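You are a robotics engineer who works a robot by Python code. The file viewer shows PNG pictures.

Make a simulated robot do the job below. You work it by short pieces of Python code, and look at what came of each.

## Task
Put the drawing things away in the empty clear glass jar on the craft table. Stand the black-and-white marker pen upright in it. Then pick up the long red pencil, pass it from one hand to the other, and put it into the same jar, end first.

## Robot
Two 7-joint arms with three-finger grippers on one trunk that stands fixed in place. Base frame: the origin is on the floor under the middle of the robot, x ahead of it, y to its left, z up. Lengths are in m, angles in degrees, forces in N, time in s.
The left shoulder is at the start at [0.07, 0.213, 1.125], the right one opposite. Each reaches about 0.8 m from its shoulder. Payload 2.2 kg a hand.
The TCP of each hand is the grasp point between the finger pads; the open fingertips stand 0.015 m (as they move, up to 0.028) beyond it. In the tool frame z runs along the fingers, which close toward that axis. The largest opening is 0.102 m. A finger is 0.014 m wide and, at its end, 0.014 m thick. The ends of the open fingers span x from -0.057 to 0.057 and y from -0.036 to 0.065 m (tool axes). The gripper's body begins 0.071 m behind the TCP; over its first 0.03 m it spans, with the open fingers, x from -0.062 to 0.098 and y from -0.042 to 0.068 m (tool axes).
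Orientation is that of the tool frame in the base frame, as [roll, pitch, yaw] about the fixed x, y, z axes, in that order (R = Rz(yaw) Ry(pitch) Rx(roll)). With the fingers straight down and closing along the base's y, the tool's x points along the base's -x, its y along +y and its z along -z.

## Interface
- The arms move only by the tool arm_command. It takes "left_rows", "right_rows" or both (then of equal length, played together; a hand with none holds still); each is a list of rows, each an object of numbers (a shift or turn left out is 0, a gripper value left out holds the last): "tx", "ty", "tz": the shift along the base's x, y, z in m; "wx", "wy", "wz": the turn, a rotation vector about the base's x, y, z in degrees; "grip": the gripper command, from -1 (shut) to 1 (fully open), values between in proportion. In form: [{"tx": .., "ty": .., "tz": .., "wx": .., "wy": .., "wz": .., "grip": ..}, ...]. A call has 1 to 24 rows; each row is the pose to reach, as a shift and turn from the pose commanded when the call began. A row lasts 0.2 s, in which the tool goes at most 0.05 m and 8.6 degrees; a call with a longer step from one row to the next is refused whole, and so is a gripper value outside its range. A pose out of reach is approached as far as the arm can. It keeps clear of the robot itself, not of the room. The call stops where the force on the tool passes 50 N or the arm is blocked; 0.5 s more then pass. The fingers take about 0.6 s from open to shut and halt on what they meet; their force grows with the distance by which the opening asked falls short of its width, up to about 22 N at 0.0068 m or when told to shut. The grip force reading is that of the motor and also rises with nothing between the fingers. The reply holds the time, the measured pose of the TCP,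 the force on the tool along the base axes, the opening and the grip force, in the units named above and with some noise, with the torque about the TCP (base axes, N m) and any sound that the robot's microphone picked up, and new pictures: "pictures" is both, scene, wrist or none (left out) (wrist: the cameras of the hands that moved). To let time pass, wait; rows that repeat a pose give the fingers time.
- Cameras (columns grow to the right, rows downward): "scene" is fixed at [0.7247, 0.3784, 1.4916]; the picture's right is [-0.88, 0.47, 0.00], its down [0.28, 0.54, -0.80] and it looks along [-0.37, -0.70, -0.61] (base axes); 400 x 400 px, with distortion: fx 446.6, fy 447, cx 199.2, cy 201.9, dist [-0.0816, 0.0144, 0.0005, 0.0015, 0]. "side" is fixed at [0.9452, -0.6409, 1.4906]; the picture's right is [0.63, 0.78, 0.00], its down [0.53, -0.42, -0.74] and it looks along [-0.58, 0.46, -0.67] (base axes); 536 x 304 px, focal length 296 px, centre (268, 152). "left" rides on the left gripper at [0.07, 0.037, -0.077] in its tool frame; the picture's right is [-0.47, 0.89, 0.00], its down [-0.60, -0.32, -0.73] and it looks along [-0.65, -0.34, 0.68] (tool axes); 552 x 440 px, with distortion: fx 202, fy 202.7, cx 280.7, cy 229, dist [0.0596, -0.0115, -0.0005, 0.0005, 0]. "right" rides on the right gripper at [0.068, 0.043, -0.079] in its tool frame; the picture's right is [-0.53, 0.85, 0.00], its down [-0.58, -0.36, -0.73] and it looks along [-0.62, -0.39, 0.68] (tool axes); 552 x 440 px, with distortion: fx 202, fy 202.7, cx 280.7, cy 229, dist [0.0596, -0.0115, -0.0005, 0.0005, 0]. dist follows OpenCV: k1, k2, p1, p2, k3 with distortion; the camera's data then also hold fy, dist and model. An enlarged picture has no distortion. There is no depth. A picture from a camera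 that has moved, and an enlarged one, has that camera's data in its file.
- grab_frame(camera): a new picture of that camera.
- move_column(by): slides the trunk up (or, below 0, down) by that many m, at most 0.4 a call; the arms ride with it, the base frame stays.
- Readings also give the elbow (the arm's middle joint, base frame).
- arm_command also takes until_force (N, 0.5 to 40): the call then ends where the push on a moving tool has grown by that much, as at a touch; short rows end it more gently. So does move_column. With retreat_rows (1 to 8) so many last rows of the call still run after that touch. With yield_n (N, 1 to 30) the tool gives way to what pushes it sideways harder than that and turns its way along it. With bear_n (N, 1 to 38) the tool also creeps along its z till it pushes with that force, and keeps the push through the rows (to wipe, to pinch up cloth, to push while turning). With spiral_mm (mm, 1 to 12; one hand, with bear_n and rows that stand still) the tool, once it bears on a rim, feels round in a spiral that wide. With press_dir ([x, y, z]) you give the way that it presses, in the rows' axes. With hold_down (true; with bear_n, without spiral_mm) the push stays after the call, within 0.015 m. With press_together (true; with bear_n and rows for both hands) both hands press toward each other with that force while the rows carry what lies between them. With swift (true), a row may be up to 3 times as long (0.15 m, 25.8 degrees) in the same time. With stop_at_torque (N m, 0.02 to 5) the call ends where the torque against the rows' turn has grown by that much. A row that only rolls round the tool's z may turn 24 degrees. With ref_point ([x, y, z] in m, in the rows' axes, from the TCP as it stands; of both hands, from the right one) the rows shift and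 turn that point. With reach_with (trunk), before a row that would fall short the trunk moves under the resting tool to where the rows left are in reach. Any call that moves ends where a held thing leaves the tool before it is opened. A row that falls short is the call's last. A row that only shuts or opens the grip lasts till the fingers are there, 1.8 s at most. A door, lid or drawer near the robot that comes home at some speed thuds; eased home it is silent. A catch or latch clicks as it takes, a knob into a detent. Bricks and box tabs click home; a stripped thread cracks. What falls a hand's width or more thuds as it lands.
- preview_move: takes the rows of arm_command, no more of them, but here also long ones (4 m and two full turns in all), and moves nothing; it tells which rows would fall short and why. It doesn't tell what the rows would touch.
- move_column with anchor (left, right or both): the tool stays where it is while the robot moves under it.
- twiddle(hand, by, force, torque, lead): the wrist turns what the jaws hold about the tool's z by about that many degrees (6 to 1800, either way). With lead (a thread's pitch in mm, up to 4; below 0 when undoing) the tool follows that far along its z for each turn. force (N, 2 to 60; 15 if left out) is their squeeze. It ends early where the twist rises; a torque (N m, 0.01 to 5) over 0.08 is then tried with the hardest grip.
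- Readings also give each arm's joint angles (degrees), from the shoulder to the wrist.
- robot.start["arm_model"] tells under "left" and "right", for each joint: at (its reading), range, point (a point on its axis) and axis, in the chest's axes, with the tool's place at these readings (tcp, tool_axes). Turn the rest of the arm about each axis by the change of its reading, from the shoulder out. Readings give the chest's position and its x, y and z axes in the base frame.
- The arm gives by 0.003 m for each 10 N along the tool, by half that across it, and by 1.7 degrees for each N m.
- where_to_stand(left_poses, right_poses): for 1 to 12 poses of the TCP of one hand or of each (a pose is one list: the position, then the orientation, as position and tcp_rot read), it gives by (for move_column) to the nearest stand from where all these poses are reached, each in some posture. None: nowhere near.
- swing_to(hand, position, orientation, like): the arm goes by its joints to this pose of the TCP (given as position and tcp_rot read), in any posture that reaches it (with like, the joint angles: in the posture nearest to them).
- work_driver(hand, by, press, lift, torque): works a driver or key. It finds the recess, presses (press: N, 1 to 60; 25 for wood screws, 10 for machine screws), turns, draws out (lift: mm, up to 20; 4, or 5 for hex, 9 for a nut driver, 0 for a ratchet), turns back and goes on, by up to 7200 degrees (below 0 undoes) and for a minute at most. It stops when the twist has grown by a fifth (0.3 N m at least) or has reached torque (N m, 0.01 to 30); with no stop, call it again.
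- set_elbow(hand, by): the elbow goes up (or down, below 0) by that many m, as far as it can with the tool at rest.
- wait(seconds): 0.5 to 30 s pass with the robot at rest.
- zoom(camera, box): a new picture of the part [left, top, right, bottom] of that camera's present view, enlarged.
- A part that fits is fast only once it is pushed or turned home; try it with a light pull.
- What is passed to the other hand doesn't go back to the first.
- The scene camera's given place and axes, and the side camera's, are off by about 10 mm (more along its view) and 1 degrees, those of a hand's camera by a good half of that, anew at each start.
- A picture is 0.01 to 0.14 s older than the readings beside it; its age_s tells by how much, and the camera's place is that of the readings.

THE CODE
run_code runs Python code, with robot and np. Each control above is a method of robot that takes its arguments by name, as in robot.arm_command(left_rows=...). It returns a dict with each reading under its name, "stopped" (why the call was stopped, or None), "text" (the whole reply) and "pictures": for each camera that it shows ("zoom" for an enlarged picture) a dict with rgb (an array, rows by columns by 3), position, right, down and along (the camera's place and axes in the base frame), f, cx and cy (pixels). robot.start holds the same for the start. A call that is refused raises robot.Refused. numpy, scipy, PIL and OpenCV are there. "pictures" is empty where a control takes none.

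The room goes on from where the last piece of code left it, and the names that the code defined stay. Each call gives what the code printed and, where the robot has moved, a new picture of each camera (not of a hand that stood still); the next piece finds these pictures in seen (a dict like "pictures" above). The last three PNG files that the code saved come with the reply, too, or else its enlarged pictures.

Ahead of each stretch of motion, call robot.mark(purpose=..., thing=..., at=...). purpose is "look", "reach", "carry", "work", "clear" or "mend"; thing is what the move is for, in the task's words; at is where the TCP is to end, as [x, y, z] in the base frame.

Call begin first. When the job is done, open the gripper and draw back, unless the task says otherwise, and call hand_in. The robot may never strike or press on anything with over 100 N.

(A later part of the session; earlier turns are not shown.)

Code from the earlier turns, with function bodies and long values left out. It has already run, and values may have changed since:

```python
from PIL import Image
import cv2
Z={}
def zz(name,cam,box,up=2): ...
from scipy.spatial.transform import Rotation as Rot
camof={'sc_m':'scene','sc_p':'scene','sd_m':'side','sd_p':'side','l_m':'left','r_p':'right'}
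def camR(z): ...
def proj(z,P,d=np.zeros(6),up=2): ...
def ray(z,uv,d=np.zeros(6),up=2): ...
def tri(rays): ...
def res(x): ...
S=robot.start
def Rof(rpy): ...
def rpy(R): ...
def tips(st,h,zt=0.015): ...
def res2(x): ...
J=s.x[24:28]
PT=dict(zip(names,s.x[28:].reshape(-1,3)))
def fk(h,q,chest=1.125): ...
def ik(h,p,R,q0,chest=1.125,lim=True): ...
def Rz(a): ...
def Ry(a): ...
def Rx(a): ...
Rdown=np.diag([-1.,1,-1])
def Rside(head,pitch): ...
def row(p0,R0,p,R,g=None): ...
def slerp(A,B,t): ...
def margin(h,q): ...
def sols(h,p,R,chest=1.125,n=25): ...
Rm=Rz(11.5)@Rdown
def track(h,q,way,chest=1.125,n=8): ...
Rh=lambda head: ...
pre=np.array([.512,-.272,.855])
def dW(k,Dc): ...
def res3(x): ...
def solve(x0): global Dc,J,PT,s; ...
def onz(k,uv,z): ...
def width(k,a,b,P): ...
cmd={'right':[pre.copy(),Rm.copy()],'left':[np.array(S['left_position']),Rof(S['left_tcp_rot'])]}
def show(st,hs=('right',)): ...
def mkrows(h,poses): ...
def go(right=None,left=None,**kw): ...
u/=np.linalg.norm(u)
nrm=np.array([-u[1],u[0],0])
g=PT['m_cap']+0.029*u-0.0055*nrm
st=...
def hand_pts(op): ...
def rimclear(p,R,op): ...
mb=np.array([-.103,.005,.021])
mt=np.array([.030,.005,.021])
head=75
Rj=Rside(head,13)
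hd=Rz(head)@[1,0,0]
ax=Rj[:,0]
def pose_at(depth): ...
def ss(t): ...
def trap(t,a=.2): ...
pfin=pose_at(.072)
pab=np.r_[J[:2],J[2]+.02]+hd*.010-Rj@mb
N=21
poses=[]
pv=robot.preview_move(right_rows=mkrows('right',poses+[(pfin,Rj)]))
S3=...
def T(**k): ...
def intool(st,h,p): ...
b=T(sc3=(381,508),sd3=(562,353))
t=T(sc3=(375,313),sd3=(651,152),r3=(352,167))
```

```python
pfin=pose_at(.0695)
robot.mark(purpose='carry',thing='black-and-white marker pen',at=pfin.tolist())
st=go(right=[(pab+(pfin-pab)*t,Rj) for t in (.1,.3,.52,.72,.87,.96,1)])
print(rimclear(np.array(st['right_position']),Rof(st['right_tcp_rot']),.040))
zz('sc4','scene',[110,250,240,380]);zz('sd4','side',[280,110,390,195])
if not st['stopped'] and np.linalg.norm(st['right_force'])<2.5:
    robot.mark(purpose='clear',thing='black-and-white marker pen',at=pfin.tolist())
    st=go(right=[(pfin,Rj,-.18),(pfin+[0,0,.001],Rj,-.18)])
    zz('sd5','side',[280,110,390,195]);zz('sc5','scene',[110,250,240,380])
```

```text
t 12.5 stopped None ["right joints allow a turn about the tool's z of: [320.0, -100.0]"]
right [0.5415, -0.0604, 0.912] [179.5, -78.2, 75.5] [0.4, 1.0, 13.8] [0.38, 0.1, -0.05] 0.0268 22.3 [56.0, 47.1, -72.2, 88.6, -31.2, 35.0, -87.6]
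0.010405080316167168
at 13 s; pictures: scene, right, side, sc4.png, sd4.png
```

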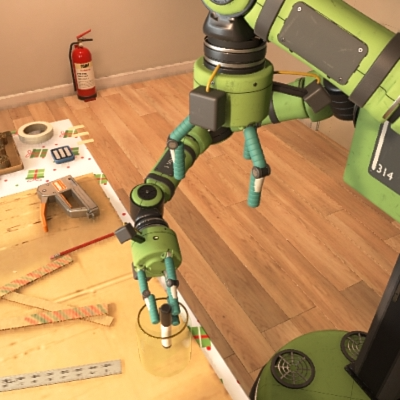

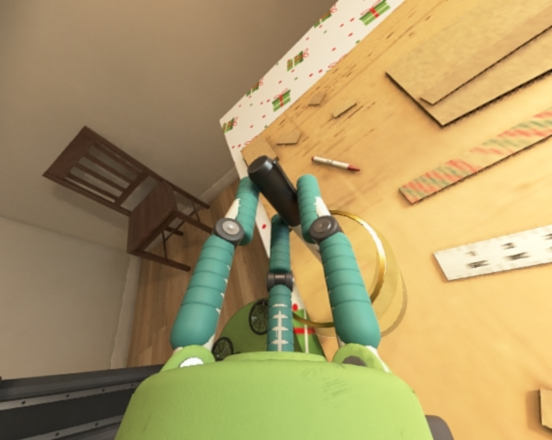

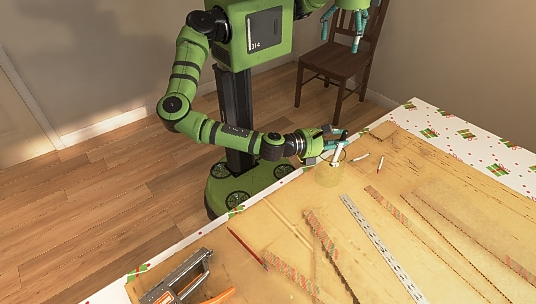

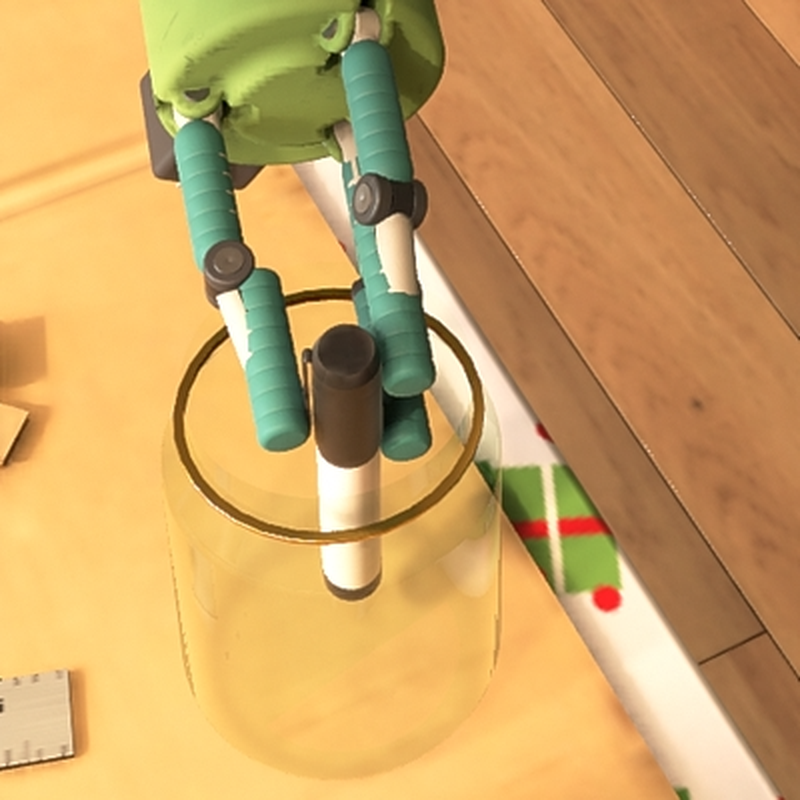

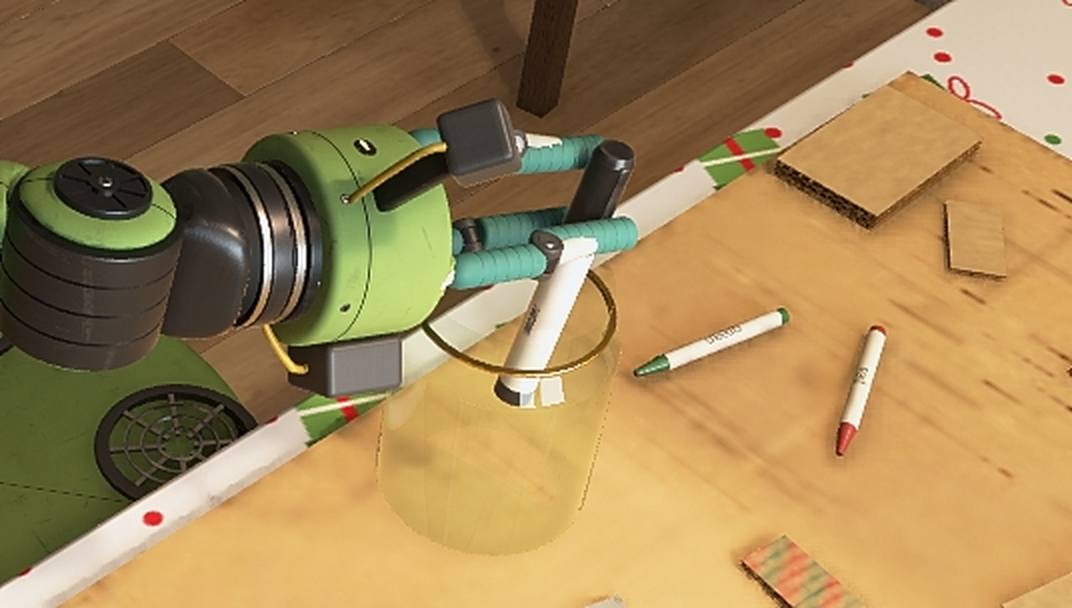

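```python
S4=st;print(st['text'])
zz('sc4b','scene',[130,280,197,347]);zz('sd4b','side',[300,128,370,178])
a=Z['sd_m']['rgb'][0:120,270:410].astype(float)
b=Z['l_m']['rgb'][120:360,280:510].astype(float)
c=Z['sc_m']['rgb'][90:290,160:360].astype(float)
def enh(a,k):
    a=cv2.GaussianBlur(a,(0,0),.8);h=a-cv2.GaussianBlur(a,(0,0),5)
    return cv2.resize(np.clip(128+h*14,0,255).astype(np.uint8),None,fx=k,fy=k,interpolation=cv2.INTER_CUBIC)
Image.fromarray(np.hstack([enh(a,5),enh(b,2.5),enh(c,3)])).save('enh.png')
```

```text
time: 12.5
left_position: [0.4748, -0.0093, 1.1814]
left_tcp_rot: [180.0, 0.1, -179.9]
left_force: [0.5, 0.4, -0.3]
left_ft_torque: [0.01, 0.01, 0.01]
left_opening: 0.1003
left_grip_force: 0.1
left_joint angles: [120.0, 3.0, -83.1, 57.7, -67.7, 112.0, -119.0]
left_elbow: [0.3322, 0.2002, 1.2804]
right_position: [0.5415, -0.0604, 0.912]
right_tcp_rot: [179.5, -78.2, 75.5]
right_force: [0.4, 1.0, 13.8]
right_ft_torque: [0.38, 0.1, -0.05]
right_opening: 0.0268
right_grip_force: 22.3
right_joint angles: [56.0, 47.1, -72.2, 88.6, -31.2, 35.0, -87.6]
right_elbow: [0.2629, -0.4124, 1.0079]
right joints allow a turn about the tool's z of: [320.0, -100.0]
trunk travel left (down, up): [-0.662, 0.278]
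chest position: [-0.0022, -0.0, 1.1257]
chest axes: [[1.0, 0.0, 0.0019], [0.0, 1.0, -0.0001], [-0.0019, 0.0001, 1.0]]
at 13 s; pictures: sc4b.png, sd4b.png, enh.png
```

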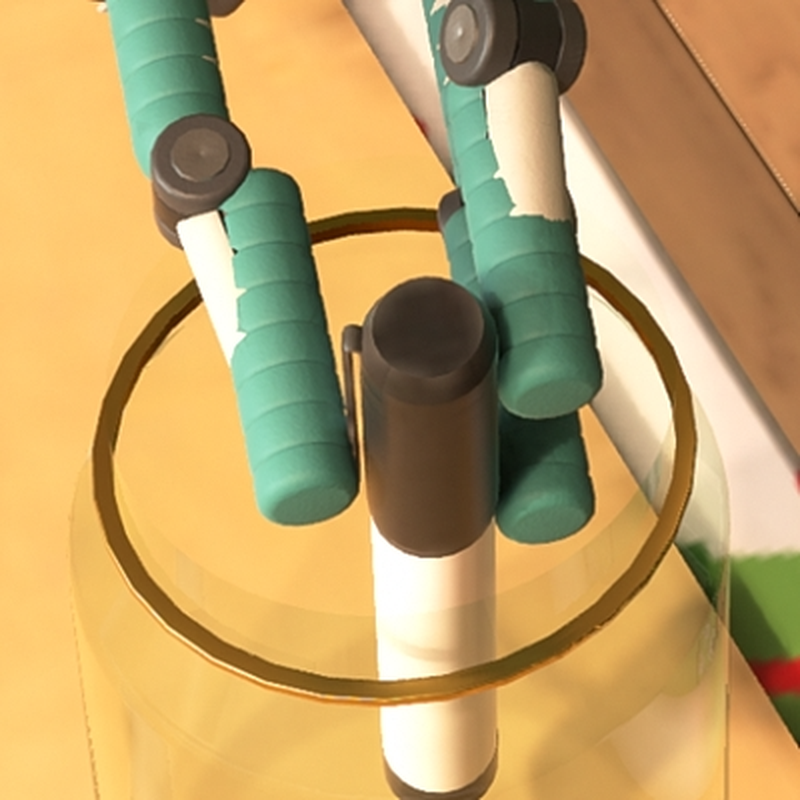

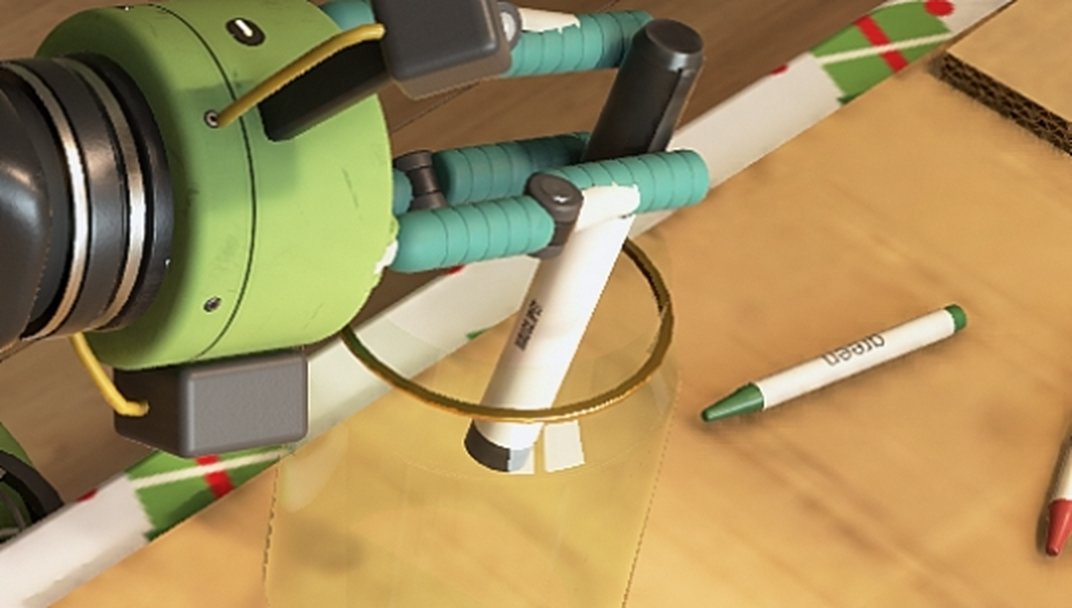

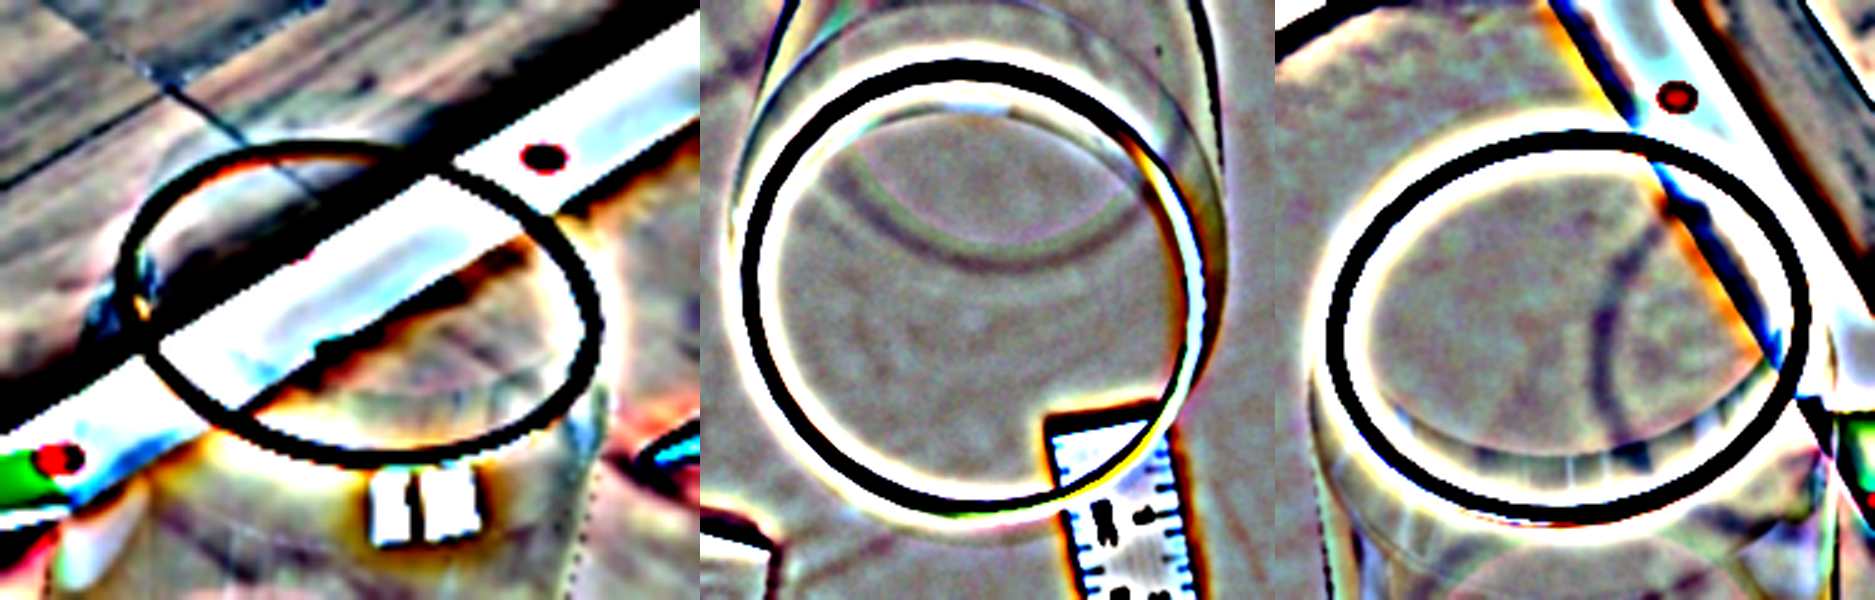

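```python
camof.update(sc4b='scene',sd4b='side',sc4='scene',sd4='side')
for z in (.876,.879,.882,.885):
    print(z,[round(float(np.linalg.norm(onz(k,uv,z)[:2]-J[:2])),4) for k,uv in [('sc4b',(430,612)),('sc4b',(380,153)),('sc_m',(530,483)),('l_m',(800,685)),('l_m',(780,332)),('sd_m',(700,160))]])
print('ring now',[round(float(np.linalg.norm(onz(k,uv,J[2])[:2]-J[:2])),4) for k,uv in [('sc4b',(400,690)),('sc4b',(102,470)),('sc4b',(686,440)),('sc4b',(390,218)),('sd4b',(530,415)),('sd4b',(666,320))]])
Jring=J.copy();J=np.array([J[0],J[1],.8815,.038])
head=75
for lean in (11,13):
  Rj2=Rside(head,lean)
  for z in (.918,.915,.912,.909):
    p=np.r_[J[:2],0]+hd*.028-Rj2@mt;p[2]=z
    print(lean,p,p+Rj2@mb,[round(float(rimclear(p,Rj2,o)),4) for o in (.027,.036,.040)])
print(rimclear(np.array(S4['right_position']),Rof(S4['right_tcp_rot']),.027))
```

```text
0.876 [0.0369, 0.0449, 0.0366, 0.0449, 0.0376, 0.036]
0.879 [0.0391, 0.0423, 0.0387, 0.0432, 0.0387, 0.0391]
0.882 [0.0413, 0.0398, 0.0409, 0.0415, 0.0398, 0.0422]
0.885 [0.0434, 0.0372, 0.0431, 0.0398, 0.041, 0.0453]
ring now [0.0415, 0.0412, 0.042, 0.0411, 0.0401, 0.0411]
11 [ 0.5395 -0.0706  0.918 ] [ 0.5446 -0.071   0.8129] [0.0045, 0.0002, -0.0017]
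11 [ 0.5395 -0.0706  0.915 ] [ 0.5446 -0.071   0.8099] [0.0019, -0.0024, -0.0044]
11 [ 0.5395 -0.0706  0.912 ] [ 0.5446 -0.071   0.8069] [-0.0006, -0.0048, -0.0067]
11 [ 0.5395 -0.0706  0.909 ] [ 0.5446 -0.071   0.8039] [-0.0028, -0.0066, -0.0081]
13 [ 0.5393 -0.0715  0.918 ] [ 0.5434 -0.0754  0.8129] [0.0049, 0.0006, -0.0013]
13 [ 0.5393 -0.0715  0.915 ] [ 0.5434 -0.0754  0.8099] [0.0021, -0.0022, -0.0042]
13 [ 0.5393 -0.0715  0.912 ] [ 0.5434 -0.0754  0.8069] [-0.0006, -0.0049, -0.0069]
13 [ 0.5393 -0.0715  0.909 ] [ 0.5434 -0.0754  0.8039] [-0.003, -0.0072, -0.009]
-0.0001664213465676699
at 13 s; pictures: none, as the robot has not moved
```

```python
Rj2=Rside(head,11.5)
p5=np.r_[J[:2],0]+hd*.031-Rj2@mt;p5[2]=.9185
print(p5,p5+Rj2@mb,rimclear(p5,Rj2,.038))
robot.mark(purpose='carry',thing='black-and-white marker pen',at=p5.tolist())
st=go(right=[(np.r_[pfin[:2],.915],Rside(head,12.3)),(np.r_[(pfin[:2]+p5[:2])/2,.918],Rj2),(p5,Rj2)])
if not st['stopped'] and np.linalg.norm(st['right_force'])<2.5:
    robot.mark(purpose='clear',thing='black-and-white marker pen',at=p5.tolist())
    st=go(right=[(p5,Rj2,-.2),(p5+[0,0,.002],Rj2,-.2)])
zz('sd5','side',[280,110,390,195]);zz('sc5','scene',[110,250,240,380]);zz('r5','right',[170,120,450,350])
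```

```text
[ 0.5402 -0.068   0.9185] [ 0.545  -0.0692  0.8134] 0.0007184184814014185
t 13.6 stopped None ["right joints allow a turn about the tool's z of: [320.0, -100.0]"]
right [0.5404, -0.0673, 0.9181] [179.8, -78.4, 75.1] [0.1, -0.1, 0.1] [0.01, 0.01, 0.04] 0.0268 22.5 [55.9, 49.0, -71.4, 90.3, -31.1, 35.4, -87.1]
t 14.7 stopped None ["right joints allow a turn about the tool's z of: [320.0, -100.0]"]
right [0.5404, -0.0678, 0.9204] [179.8, -78.4, 75.1] [1.0, 0.4, -0.2] [0.01, -0.02, 0.0] 0.0388 0.0 [56.1, 49.1, -71.5, 90.5, -31.2, 35.3, -86.7]
at 15 s; pictures: scene, right, side, sd5.png, sc5.png, r5.png
```

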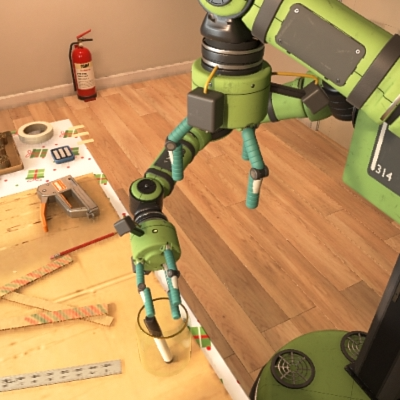

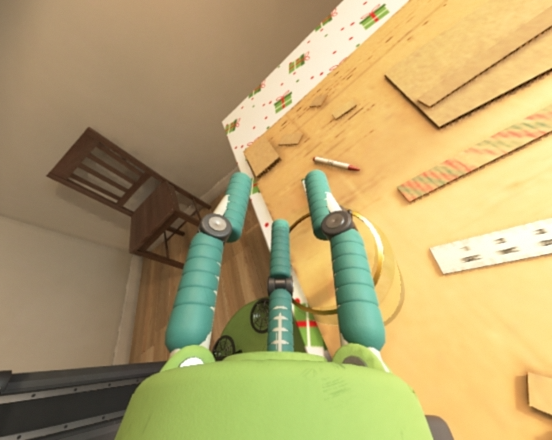

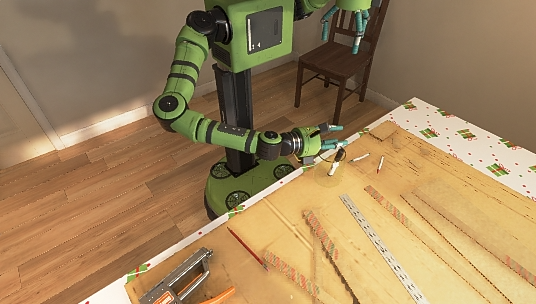

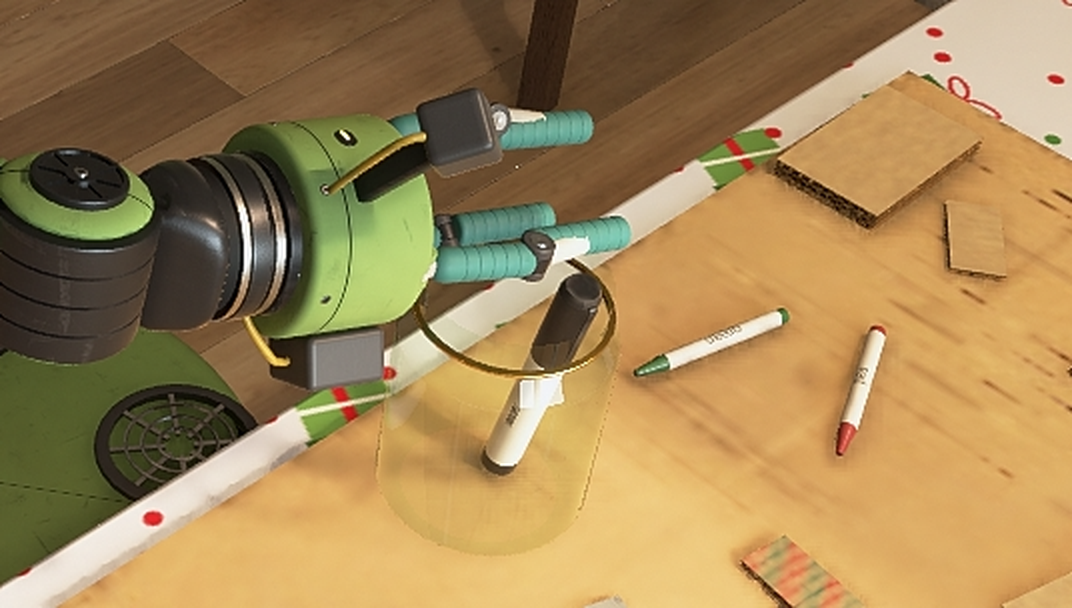

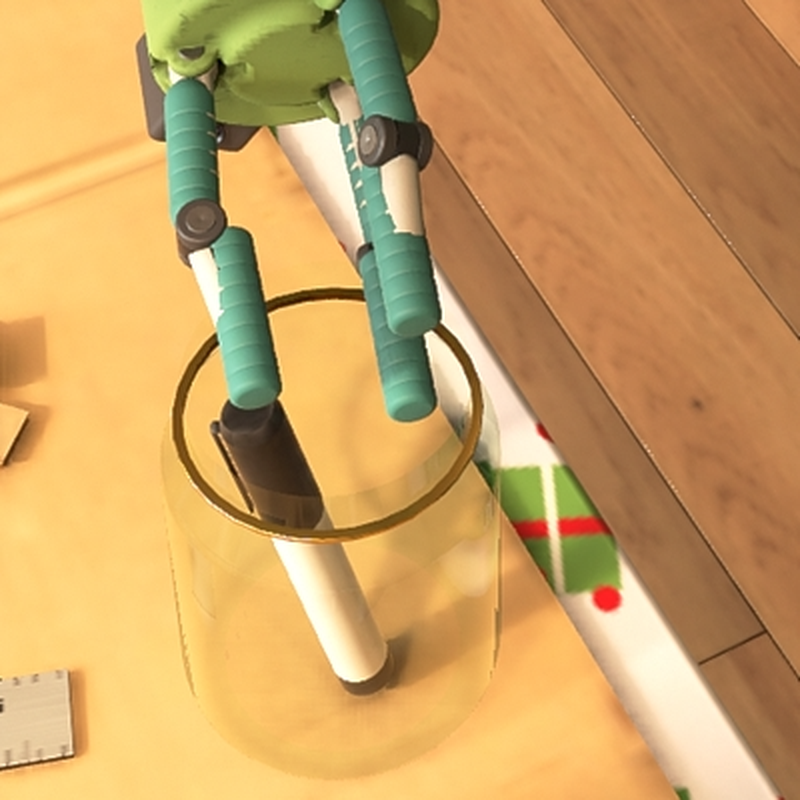

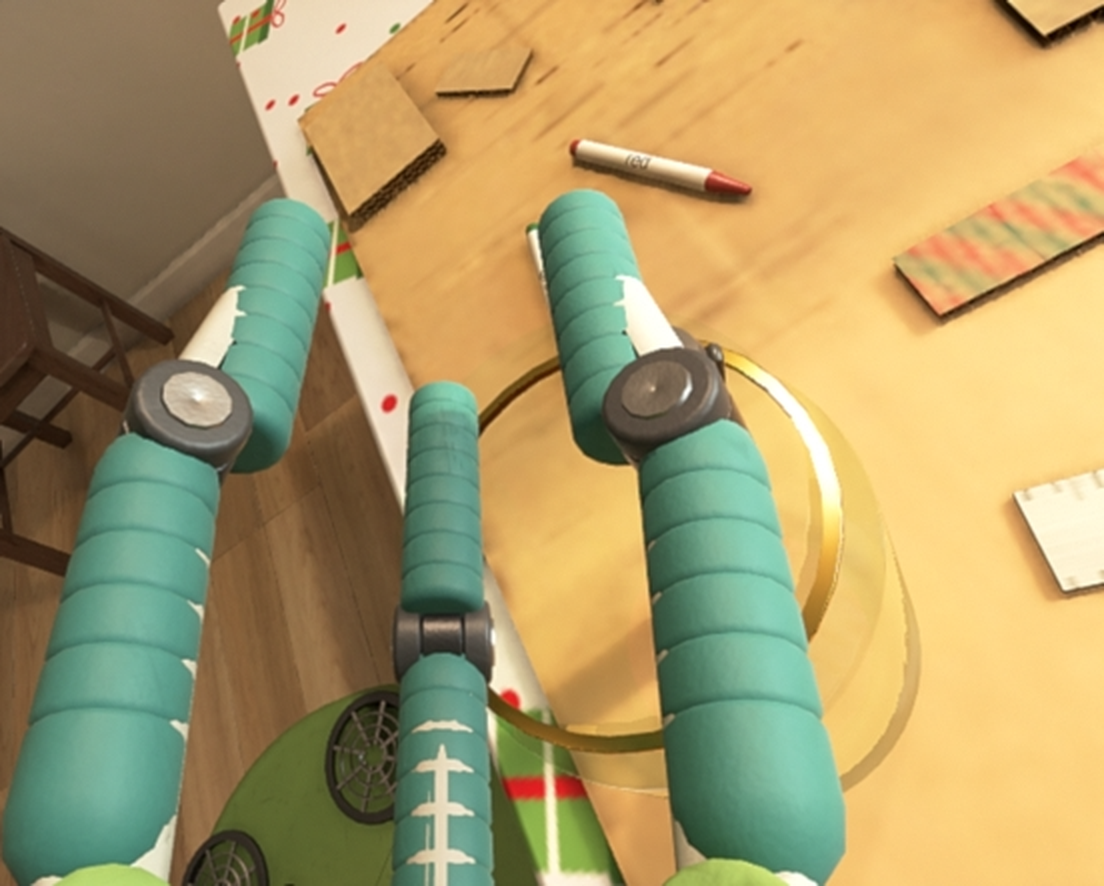

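```python
camof.update(sc5='scene',sd5='side',r5='right')
MB=T(sc5=(366,675),sd5=(497,464));MT=T(sc5=(248,415),sd5=(584,286));d=MT-MB
print(MB,MT,np.linalg.norm(d),np.degrees(np.arccos(d[2]/np.linalg.norm(d))))
up=PT['p_end']-PT['p_tip'];up[2]=0;Lp=np.linalg.norm(up);up/=Lp;npn=np.array([-up[1],up[0],0]);yawp=np.degrees(np.arctan2(up[1],up[0]))
Rp=Rz(yawp-60)@Rdown
gp=PT['p_tip']+.075*up+.0037*npn;gp[2]=.781
pp=gp+[0,0,.045]
a,A=cmd['right'];print(gp,np.degrees(Rot.from_matrix(Rp@A.T).magnitude()))
N=24;poses=[]
for i in range(1,N+1):
    t=i/N;p=a+(pp-a)*ss((t-.02)/.98);p[2]=a[2]+.035*ss(t/.22)+(pp[2]-a[2]-.035)*ss((t-.33)/.67)
    R=slerp(A,Rp,trap((t-.08)/.92,.12));poses.append((p,R,-.2));print(i,p,round(rimclear(p,R,.039),4))
pv=robot.preview_move(right_rows=mkrows('right',poses[1:]+[(gp,Rp)]));print(pv['text'])
if 'short' not in pv['text']:
    robot.mark(purpose='reach',thing='long red pencil',at=gp.tolist())
    S6=go(right=poses)
    zz('r6','right',[140,70,420,300]);zz('sc6','scene',[40,185,150,295]);zz('sd6','side',[195,195,305,280])
```

```text
[ 0.5419 -0.0594  0.7555] [ 0.5699 -0.0642  0.8902] 0.13768158468506855 11.88779305609908
[ 0.5738 -0.4239  0.781 ] 90.72556602938893
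1 [ 0.5403 -0.0685  0.9238] 0.0049
2 [ 0.5406 -0.0722  0.9318] 0.0122
3 [ 0.5413 -0.0793  0.9416] 0.0218
4 [ 0.5422 -0.0895  0.9503] 0.0321
5 [ 0.5435 -0.1023  0.9552] 0.0407
6 [ 0.5449 -0.1176  0.9555] 0.035
7 [ 0.5465 -0.1349  0.9555] 0.0344
8 [ 0.5483 -0.1539  0.9555] 0.0434
9 [ 0.5502 -0.1742  0.9538] 0.0587
10 [ 0.5523 -0.1957  0.9496] 0.0776
11 [ 0.5543 -0.2179  0.9431] 0.0869
12 [ 0.5565 -0.2405  0.9347] 0.1007
13 [ 0.5586 -0.2632  0.9249] 0.1181
14 [ 0.5607 -0.2856  0.914 ] 0.1382
15 [ 0.5628 -0.3074  0.9023] 0.1598
16 [ 0.5648 -0.3284  0.8903] 0.1821
17 [ 0.5666 -0.3481  0.8783] 0.2036
18 [ 0.5683 -0.3662  0.8666] 0.2238
19 [ 0.5699 -0.3825  0.8558] 0.2422
20 [ 0.5712 -0.3965  0.8461] 0.2565
21 [ 0.5723 -0.408   0.8378] 0.2602
22 [ 0.5731 -0.4166  0.8315] 0.2625
23 [ 0.5736 -0.422   0.8274] 0.2642
24 [ 0.5738 -0.4239  0.826 ] 0.2649
every row is in reach
t 19.8 stopped None ["right joints allow a turn about the tool's z of: [290.0, -50.0]"]
right [0.5738, -0.4238, 0.8252] [-180.0, -0.2, 124.7] [-0.6, 0.2, -0.3] [0.02, 0.0, -0.03] 0.0388 0.0 [83.3, 45.0, -97.4, 47.4, -85.0, 78.0, -122.6]
at 20 s; pictures: scene, right, side, r6.png, sc6.png, sd6.png
```

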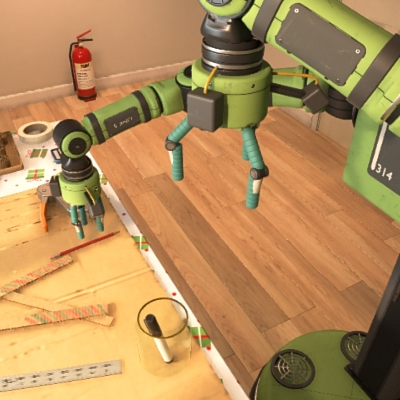

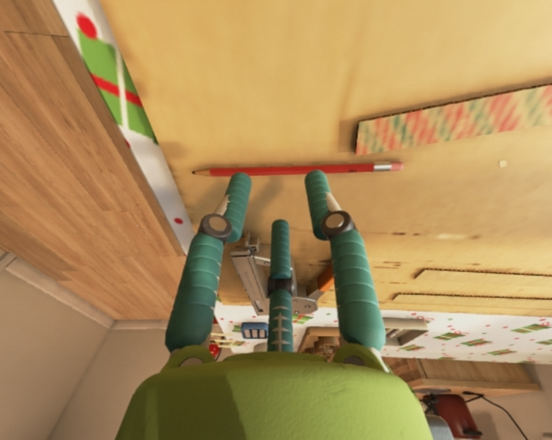

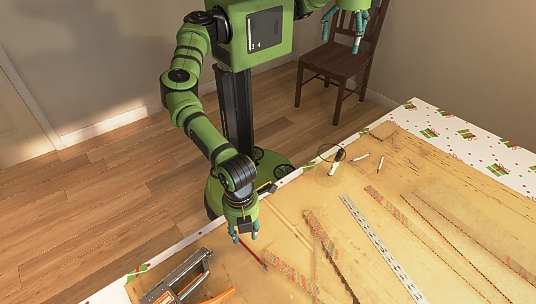

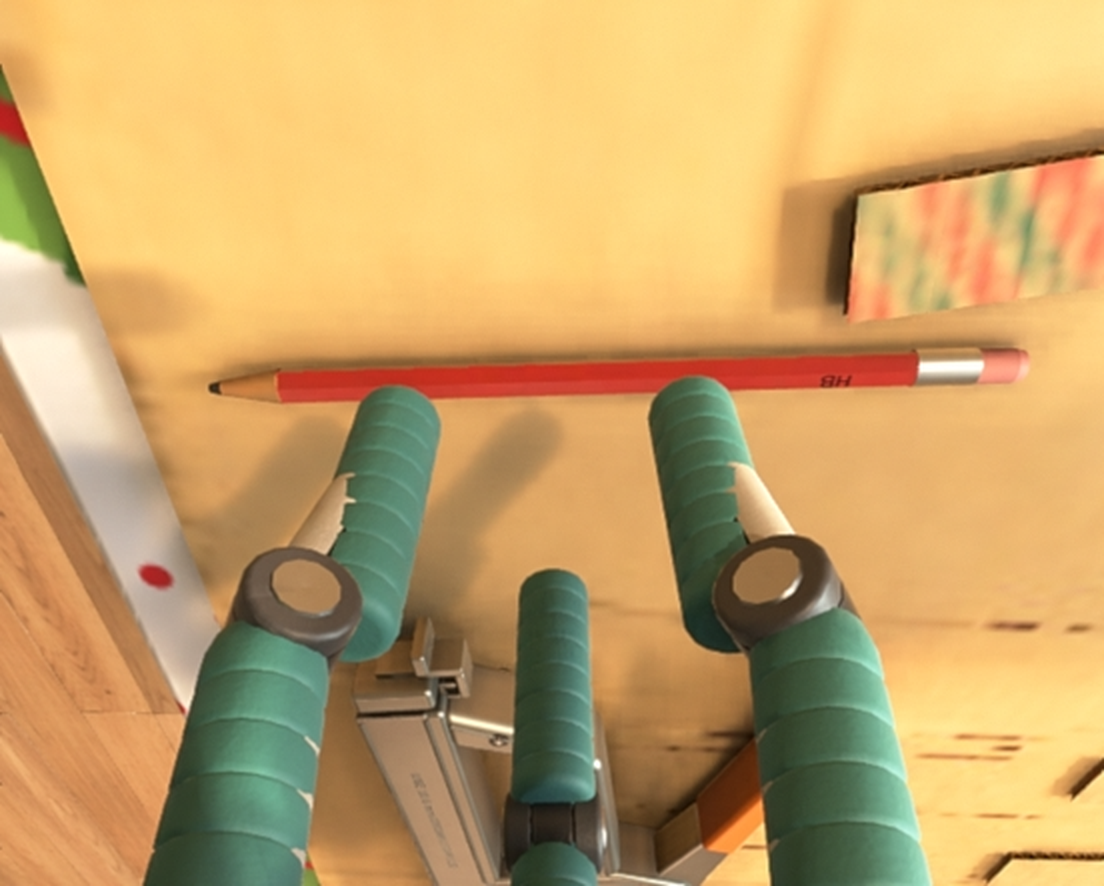

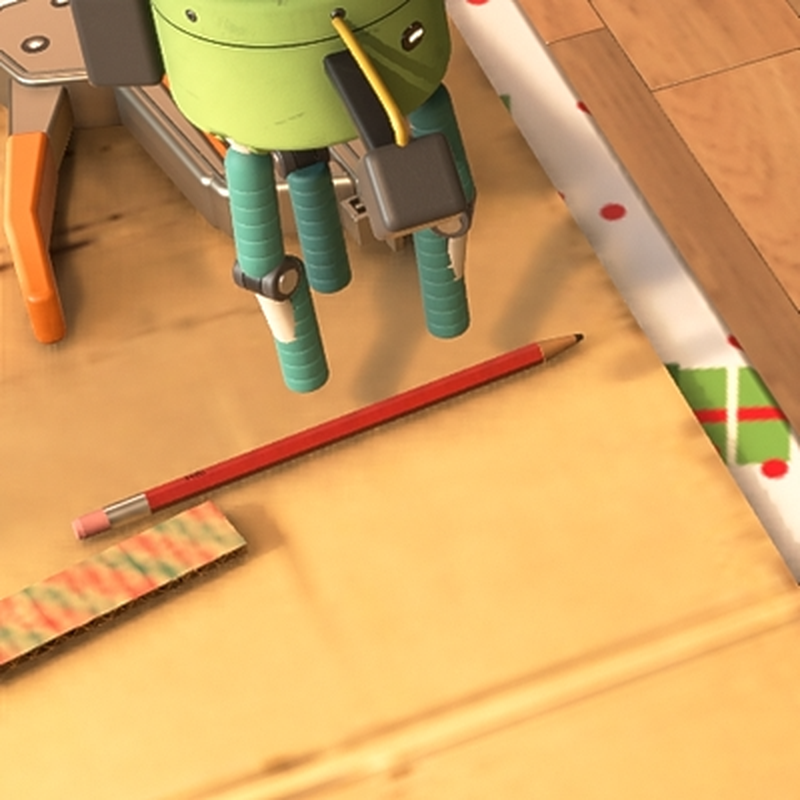

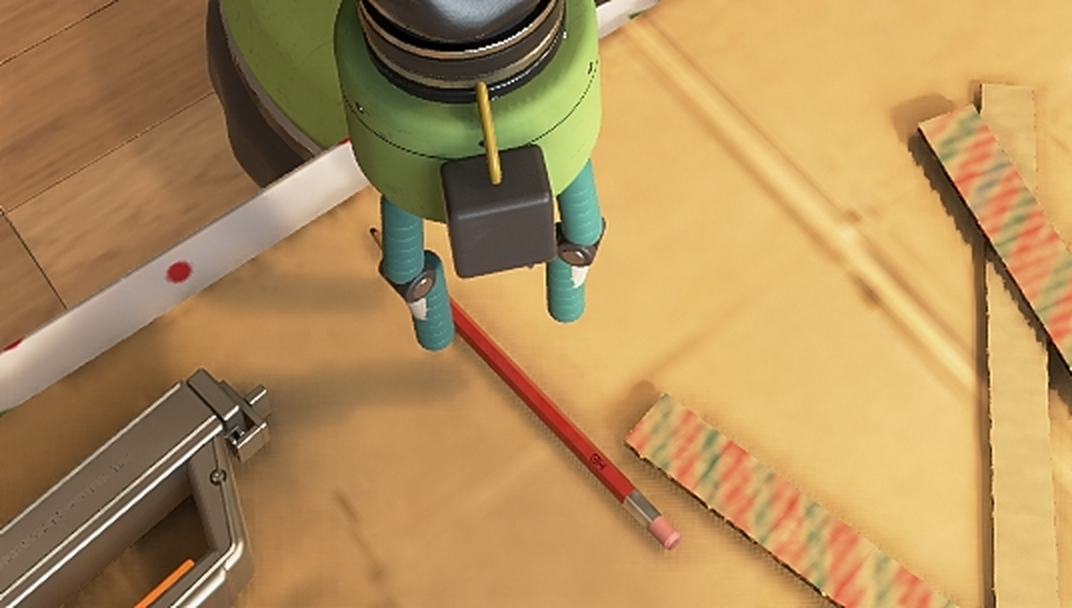

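```python
camof.update(sc6='scene',sd6='side',r6='right')
t6=onz('r6',(209,388),.7565);e6=onz('r6',(1029,365),.7565)
print(t6,e6,PT['p_tip'],PT['p_end'],width('r6',(550,362),(550,395),gp-[0,0,.025]),onz('r6',(279,386),.7565)-t6)
if abs(t6[1]-PT['p_tip'][1])<.003 and abs(e6[1]-PT['p_end'][1])<.003:
    st=go(right=[(gp+[0,0,z],Rp) for z in (.034,.02,.008,.003,.001,-.0005,-.0015)],until_force=2.0)
    p=np.array(st['right_position'])
    if p[2]<.7835:
        dz=.0006 if st['right_force'][2]>1.5 else 0
        st=go(right=[(cmd['right'][0]+[0,0,dz],cmd['right'][1],-1)])
    S7=st
    zz('r7','right',[160,110,440,310]);zz('sc7','scene',[40,195,140,295]);zz('sd7','side',[205,210,295,280])
```

```text
[ 0.4998 -0.4335  0.7565] [ 0.6759 -0.4198  0.7565] [ 0.4993 -0.4338  0.7565] [ 0.6725 -0.4195  0.7563] 0.006799795905293649 [0.0154 0.0012 0.    ]
t 22.8 stopped stopped in row 7 (right hand): the force on the tool changed by as much as was asked; the commanded pose now lies on the row's line, as far along as the tool got ["right joints allow a turn about the tool's z of: [290.0, -40.0]", "stopped in row 7 (right hand): the force on the tool changed by as much as was asked; the commanded pose now lies on the row's line, as far along as the tool got"]
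right [0.5736, -0.4237, 0.7813] [-180.0, -0.2, 124.7] [-0.1, 0.4, 0.1] [0.01, -0.02, -0.03] 0.0388 0.0 [78.0, 42.2, -97.0, 42.3, -84.6, 73.4, -124.9]
t 23.6 stopped None ["right joints allow a turn about the tool's z of: [290.0, -40.0]"]
right [0.5735, -0.4237, 0.7813] [-180.0, -0.2, 124.7] [0.9, -0.3, 0.5] [-0.02, -0.02, 0.03] 0.0113 22.0 [78.0, 42.3, -97.0, 42.4, -84.6, 73.4, -124.8]
at 24 s; pictures: scene, right, side, r7.png, sc7.png, sd7.png
```

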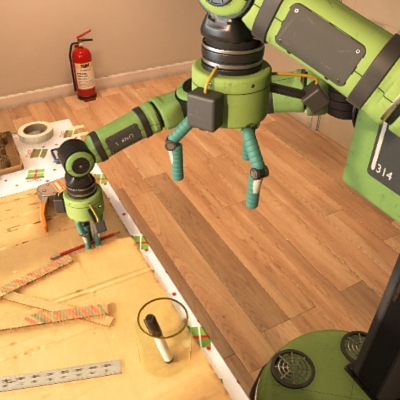

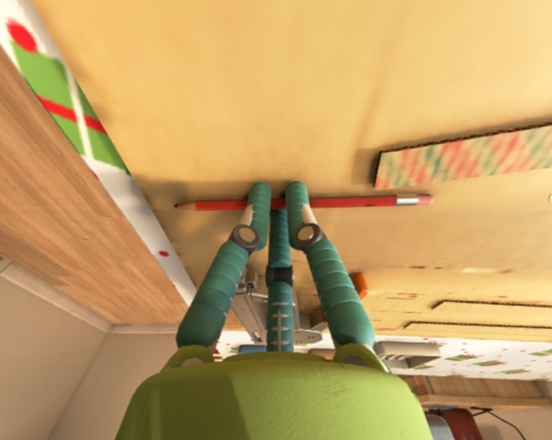

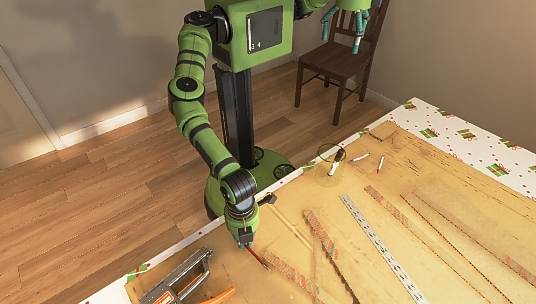

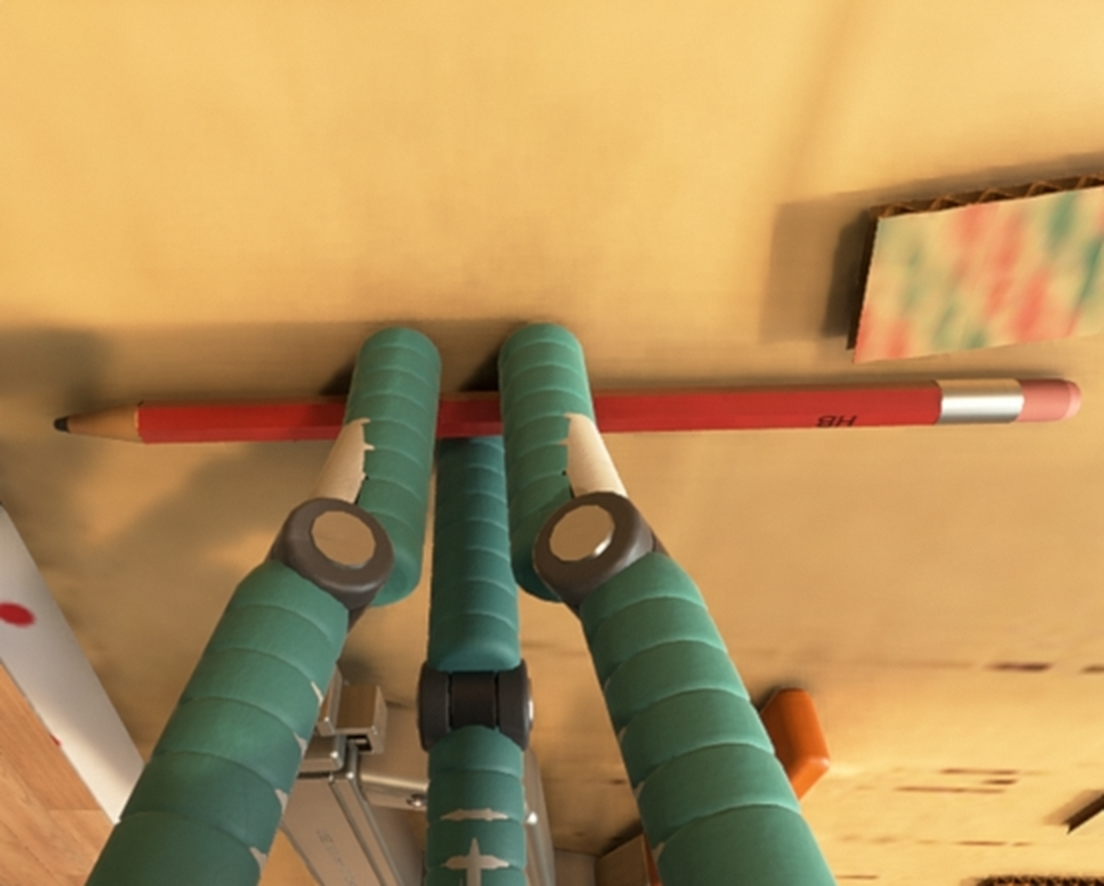

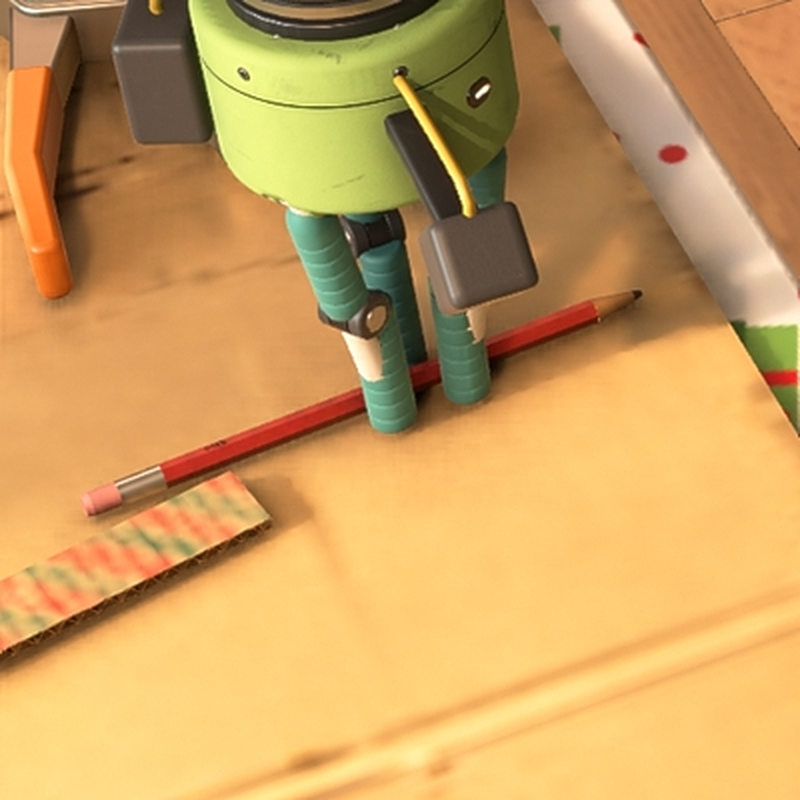

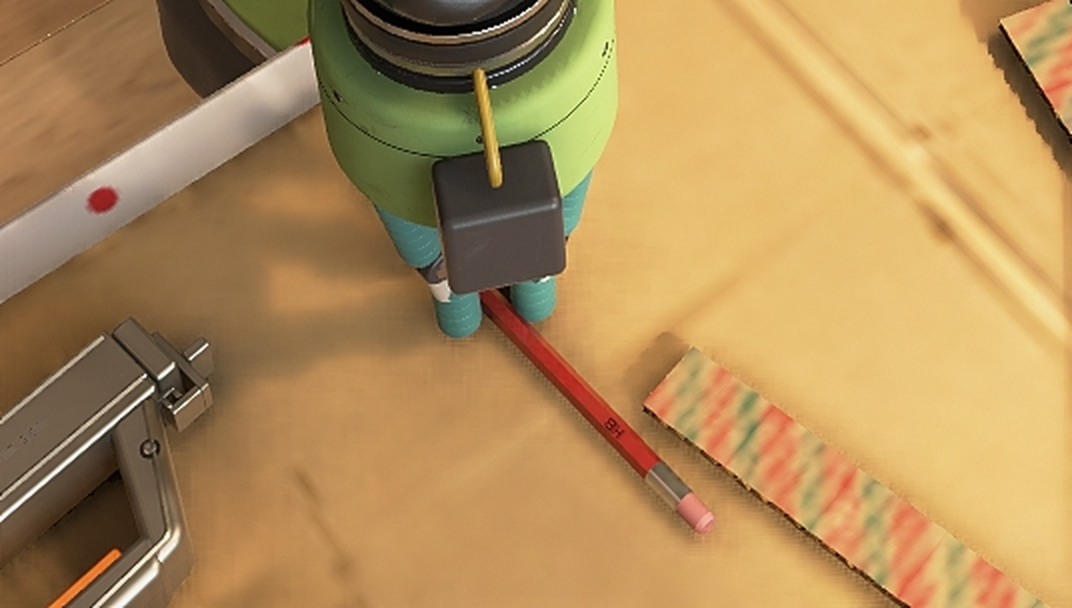

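```python
camof.update(r7='right')
pt=intool(S7,'right',onz('r7',(54,425),.7567));pe=intool(S7,'right',onz('r7',(1080,399),.7567));print(pt,pe,np.linalg.norm(pt-pe))
Rt=Ry(-13.5);axp=Rt[:,2]
RH=Rt@Rh(80);RL=Rt@Rdown
ph=np.array([.525,-.085,.92])-RH@pe;tipW=ph+RH@pt
pl=tipW+axp*.05
print(ph,tipW,pl,RH@(pt-pe)/np.linalg.norm(pt-pe),axp)
a,A=cmd['right'];la,LA=cmd['left'];print(np.degrees(Rot.from_matrix(RH@A.T).magnitude()))
N=23;pr=[];pL=[]
for i in range(1,N+1):
    t=i/N;p=a+(ph-a)*ss((t-.08)/.92);p[2]=a[2]+(ph[2]-a[2])*trap(t/.8,.25)
    R=slerp(A,RH,trap((t-.13)/.87,.15));pr.append((p,R))
    k=ss((t-.4)/.6);pL.append((la+(pl-la)*k,slerp(LA,RL,k),1-1.1*k))
    b=p+R@pe;print(i,p,b,round(np.linalg.norm(b[:2]-J[:2]),3),(p+R@pt)[2].round(3))
pv=robot.preview_move(right_rows=mkrows('right',pr+[pr[-1]]),left_rows=mkrows('left',pL+[(tipW-axp*.012,RL)]));print(pv['text'])
track('left',np.array(S7['left_joint angles']),[(la,LA),(pl,RL),(tipW-axp*.012,RL),([.503,-.078,.915],RL)])
track('right',np.array(S7['right_joint angles']),[(a,A)]+pr[5::6]+[pr[-1]])
```

```text
[ 0.0347 -0.0661  0.0247] [-0.0533  0.0856  0.0244] 0.175363230139986
[ 0.5005 -0.1096  1.0178] [ 0.4844 -0.0848  1.0906] [ 0.4727 -0.0848  1.1392] [-0.2314  0.0014  0.9729] [-0.2334 -0.      0.9724]
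121.82048040505111
1 [ 0.5736 -0.4237  0.7832] [ 0.6743 -0.4187  0.7586] 0.369 0.759
2 [ 0.5736 -0.4236  0.7888] [ 0.6743 -0.4186  0.7642] 0.369 0.764
3 [ 0.573  -0.421   0.7981] [ 0.6736 -0.4159  0.7735] 0.366 0.773
4 [ 0.5715 -0.4145  0.8111] [ 0.6719 -0.4104  0.7855] 0.36 0.787
5 [ 0.5692 -0.4048  0.8276] [ 0.669  -0.403   0.7991] 0.352 0.806
6 [ 0.5662 -0.3921  0.8447] [ 0.6644 -0.394   0.8112] 0.342 0.827
7 [ 0.5627 -0.3768  0.8618] [ 0.6584 -0.3825  0.8222] 0.33 0.849
8 [ 0.5586 -0.3593  0.879 ] [ 0.6512 -0.3682  0.833 ] 0.314 0.872
9 [ 0.5542 -0.3402  0.8961] [ 0.6431 -0.3513  0.8438] 0.295 0.895
10 [ 0.5494 -0.3196  0.9132] [ 0.6341 -0.3323  0.8547] 0.274 0.918
11 [ 0.5444 -0.2981  0.9304] [ 0.6244 -0.3114  0.8657] 0.251 0.942
12 [ 0.5392 -0.276   0.9475] [ 0.6143 -0.2892  0.8771] 0.227 0.966
13 [ 0.534  -0.2538  0.9647] [ 0.6038 -0.266   0.8888] 0.202 0.99
14 [ 0.5289 -0.2317  0.9817] [ 0.5931 -0.2421  0.9008] 0.176 1.014
15 [ 0.5239 -0.2104  0.9962] [ 0.5824 -0.2181  0.9109] 0.15 1.036
16 [ 0.5192 -0.19    1.007 ] [ 0.572  -0.1944  0.9178] 0.124 1.053
17 [ 0.5148 -0.1711  1.0141] [ 0.5619 -0.1714  0.9217] 0.1 1.066
18 [ 0.5108 -0.1539  1.0175] [ 0.5524 -0.1496  0.9225] 0.077 1.075
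19 [ 0.5074 -0.139   1.0178] [ 0.5436 -0.1295  0.921 ] 0.056 1.081
20 [ 0.5045 -0.1268  1.0178] [ 0.5358 -0.1115  0.92  ] 0.039 1.085
21 [ 0.5023 -0.1175  1.0178] [ 0.5297 -0.0971  0.9198] 0.028 1.088
22 [ 0.501  -0.1117  1.0178] [ 0.5262 -0.0881  0.9199] 0.023 1.09
23 [ 0.5005 -0.1096  1.0178] [ 0.525 -0.085  0.92 ] 0.022 1.091
every row is in reach
[ 0.4727 -0.0848  1.1392] [ 119.   -3.  -86.   68.  -76.   99. -107.] 0.0 5 [0.3301 0.1691 1.2741]
[ 0.4872 -0.0848  1.0789] [ 114.   -2.  -90.   73.  -80.   93. -105.] 0.0 17 [0.3456 0.1764 1.2455]
[ 0.503 -0.078  0.915] [  99.    0. -101.   80.  -93.   78.  -99.] 0.0 22 [0.3692 0.1858 1.1641]
[ 0.5662 -0.3921  0.8447] [  84.   43.  -95.   44.  -79.   86. -118.] 0.0 29 [ 0.3087 -0.3979  1.098 ]
[ 0.5392 -0.276   0.9475] [ 85.  43. -84.  45. -52. 102. -86.] 0.0 13 [ 0.3102 -0.397   1.1065]
[ 0.5108 -0.1539  1.0175] [ 73.  56. -75.  81. -24.  70. -52.] 0.0 15 [ 0.2566 -0.4471  1.0766]
[ 0.5005 -0.1096  1.0178] [ 59.  60. -70.  98.  -7.  45. -53.] 0.0 46 [ 0.2249 -0.4606  1.0435]
at 24 s; pictures: scene, side
```

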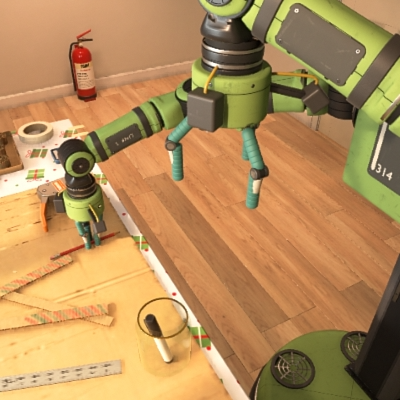

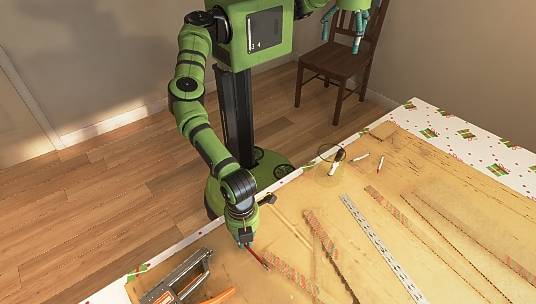

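```python
robot.mark(purpose='carry',thing='long red pencil',at=ph.tolist())
S8=go(right=pr,left=pL)
zz('l8','left',[170,100,400,310]);zz('sc8','scene',[130,160,260,310]);zz('sd8','side',[265,35,395,150])
```

```text
t 26.4 stopped stopped in row 12 (right hand): the held thing left the tool; the commanded pose is now the measured one ["left joints allow a turn about the tool's z of: [50.0, -310.0]", "right joints allow a turn about the tool's z of: [270.0, -80.0]", 'stopped in row 12 (right hand): the held thing left the tool; the commanded pose is now the measured one']
right [0.5411, -0.2838, 0.9401] [-166.5, -39.2, 90.3] [0.2, 0.0, -0.5] [0.01, 0.01, -0.01] 0.0 22.3 [84.6, 42.2, -83.0, 43.9, -55.8, 102.1, -89.4]
left [0.4765, -0.0144, 1.1774] [180.0, 1.3, -179.9] [0.2, 0.1, 0.7] [0.0, 0.01, 0.01] 0.094 0.0 [122.3, 3.1, -87.9, 59.4, -64.3, 108.3, -118.9]
at 26 s; pictures: scene, right, left, side, l8.png, sc8.png, sd8.png
```

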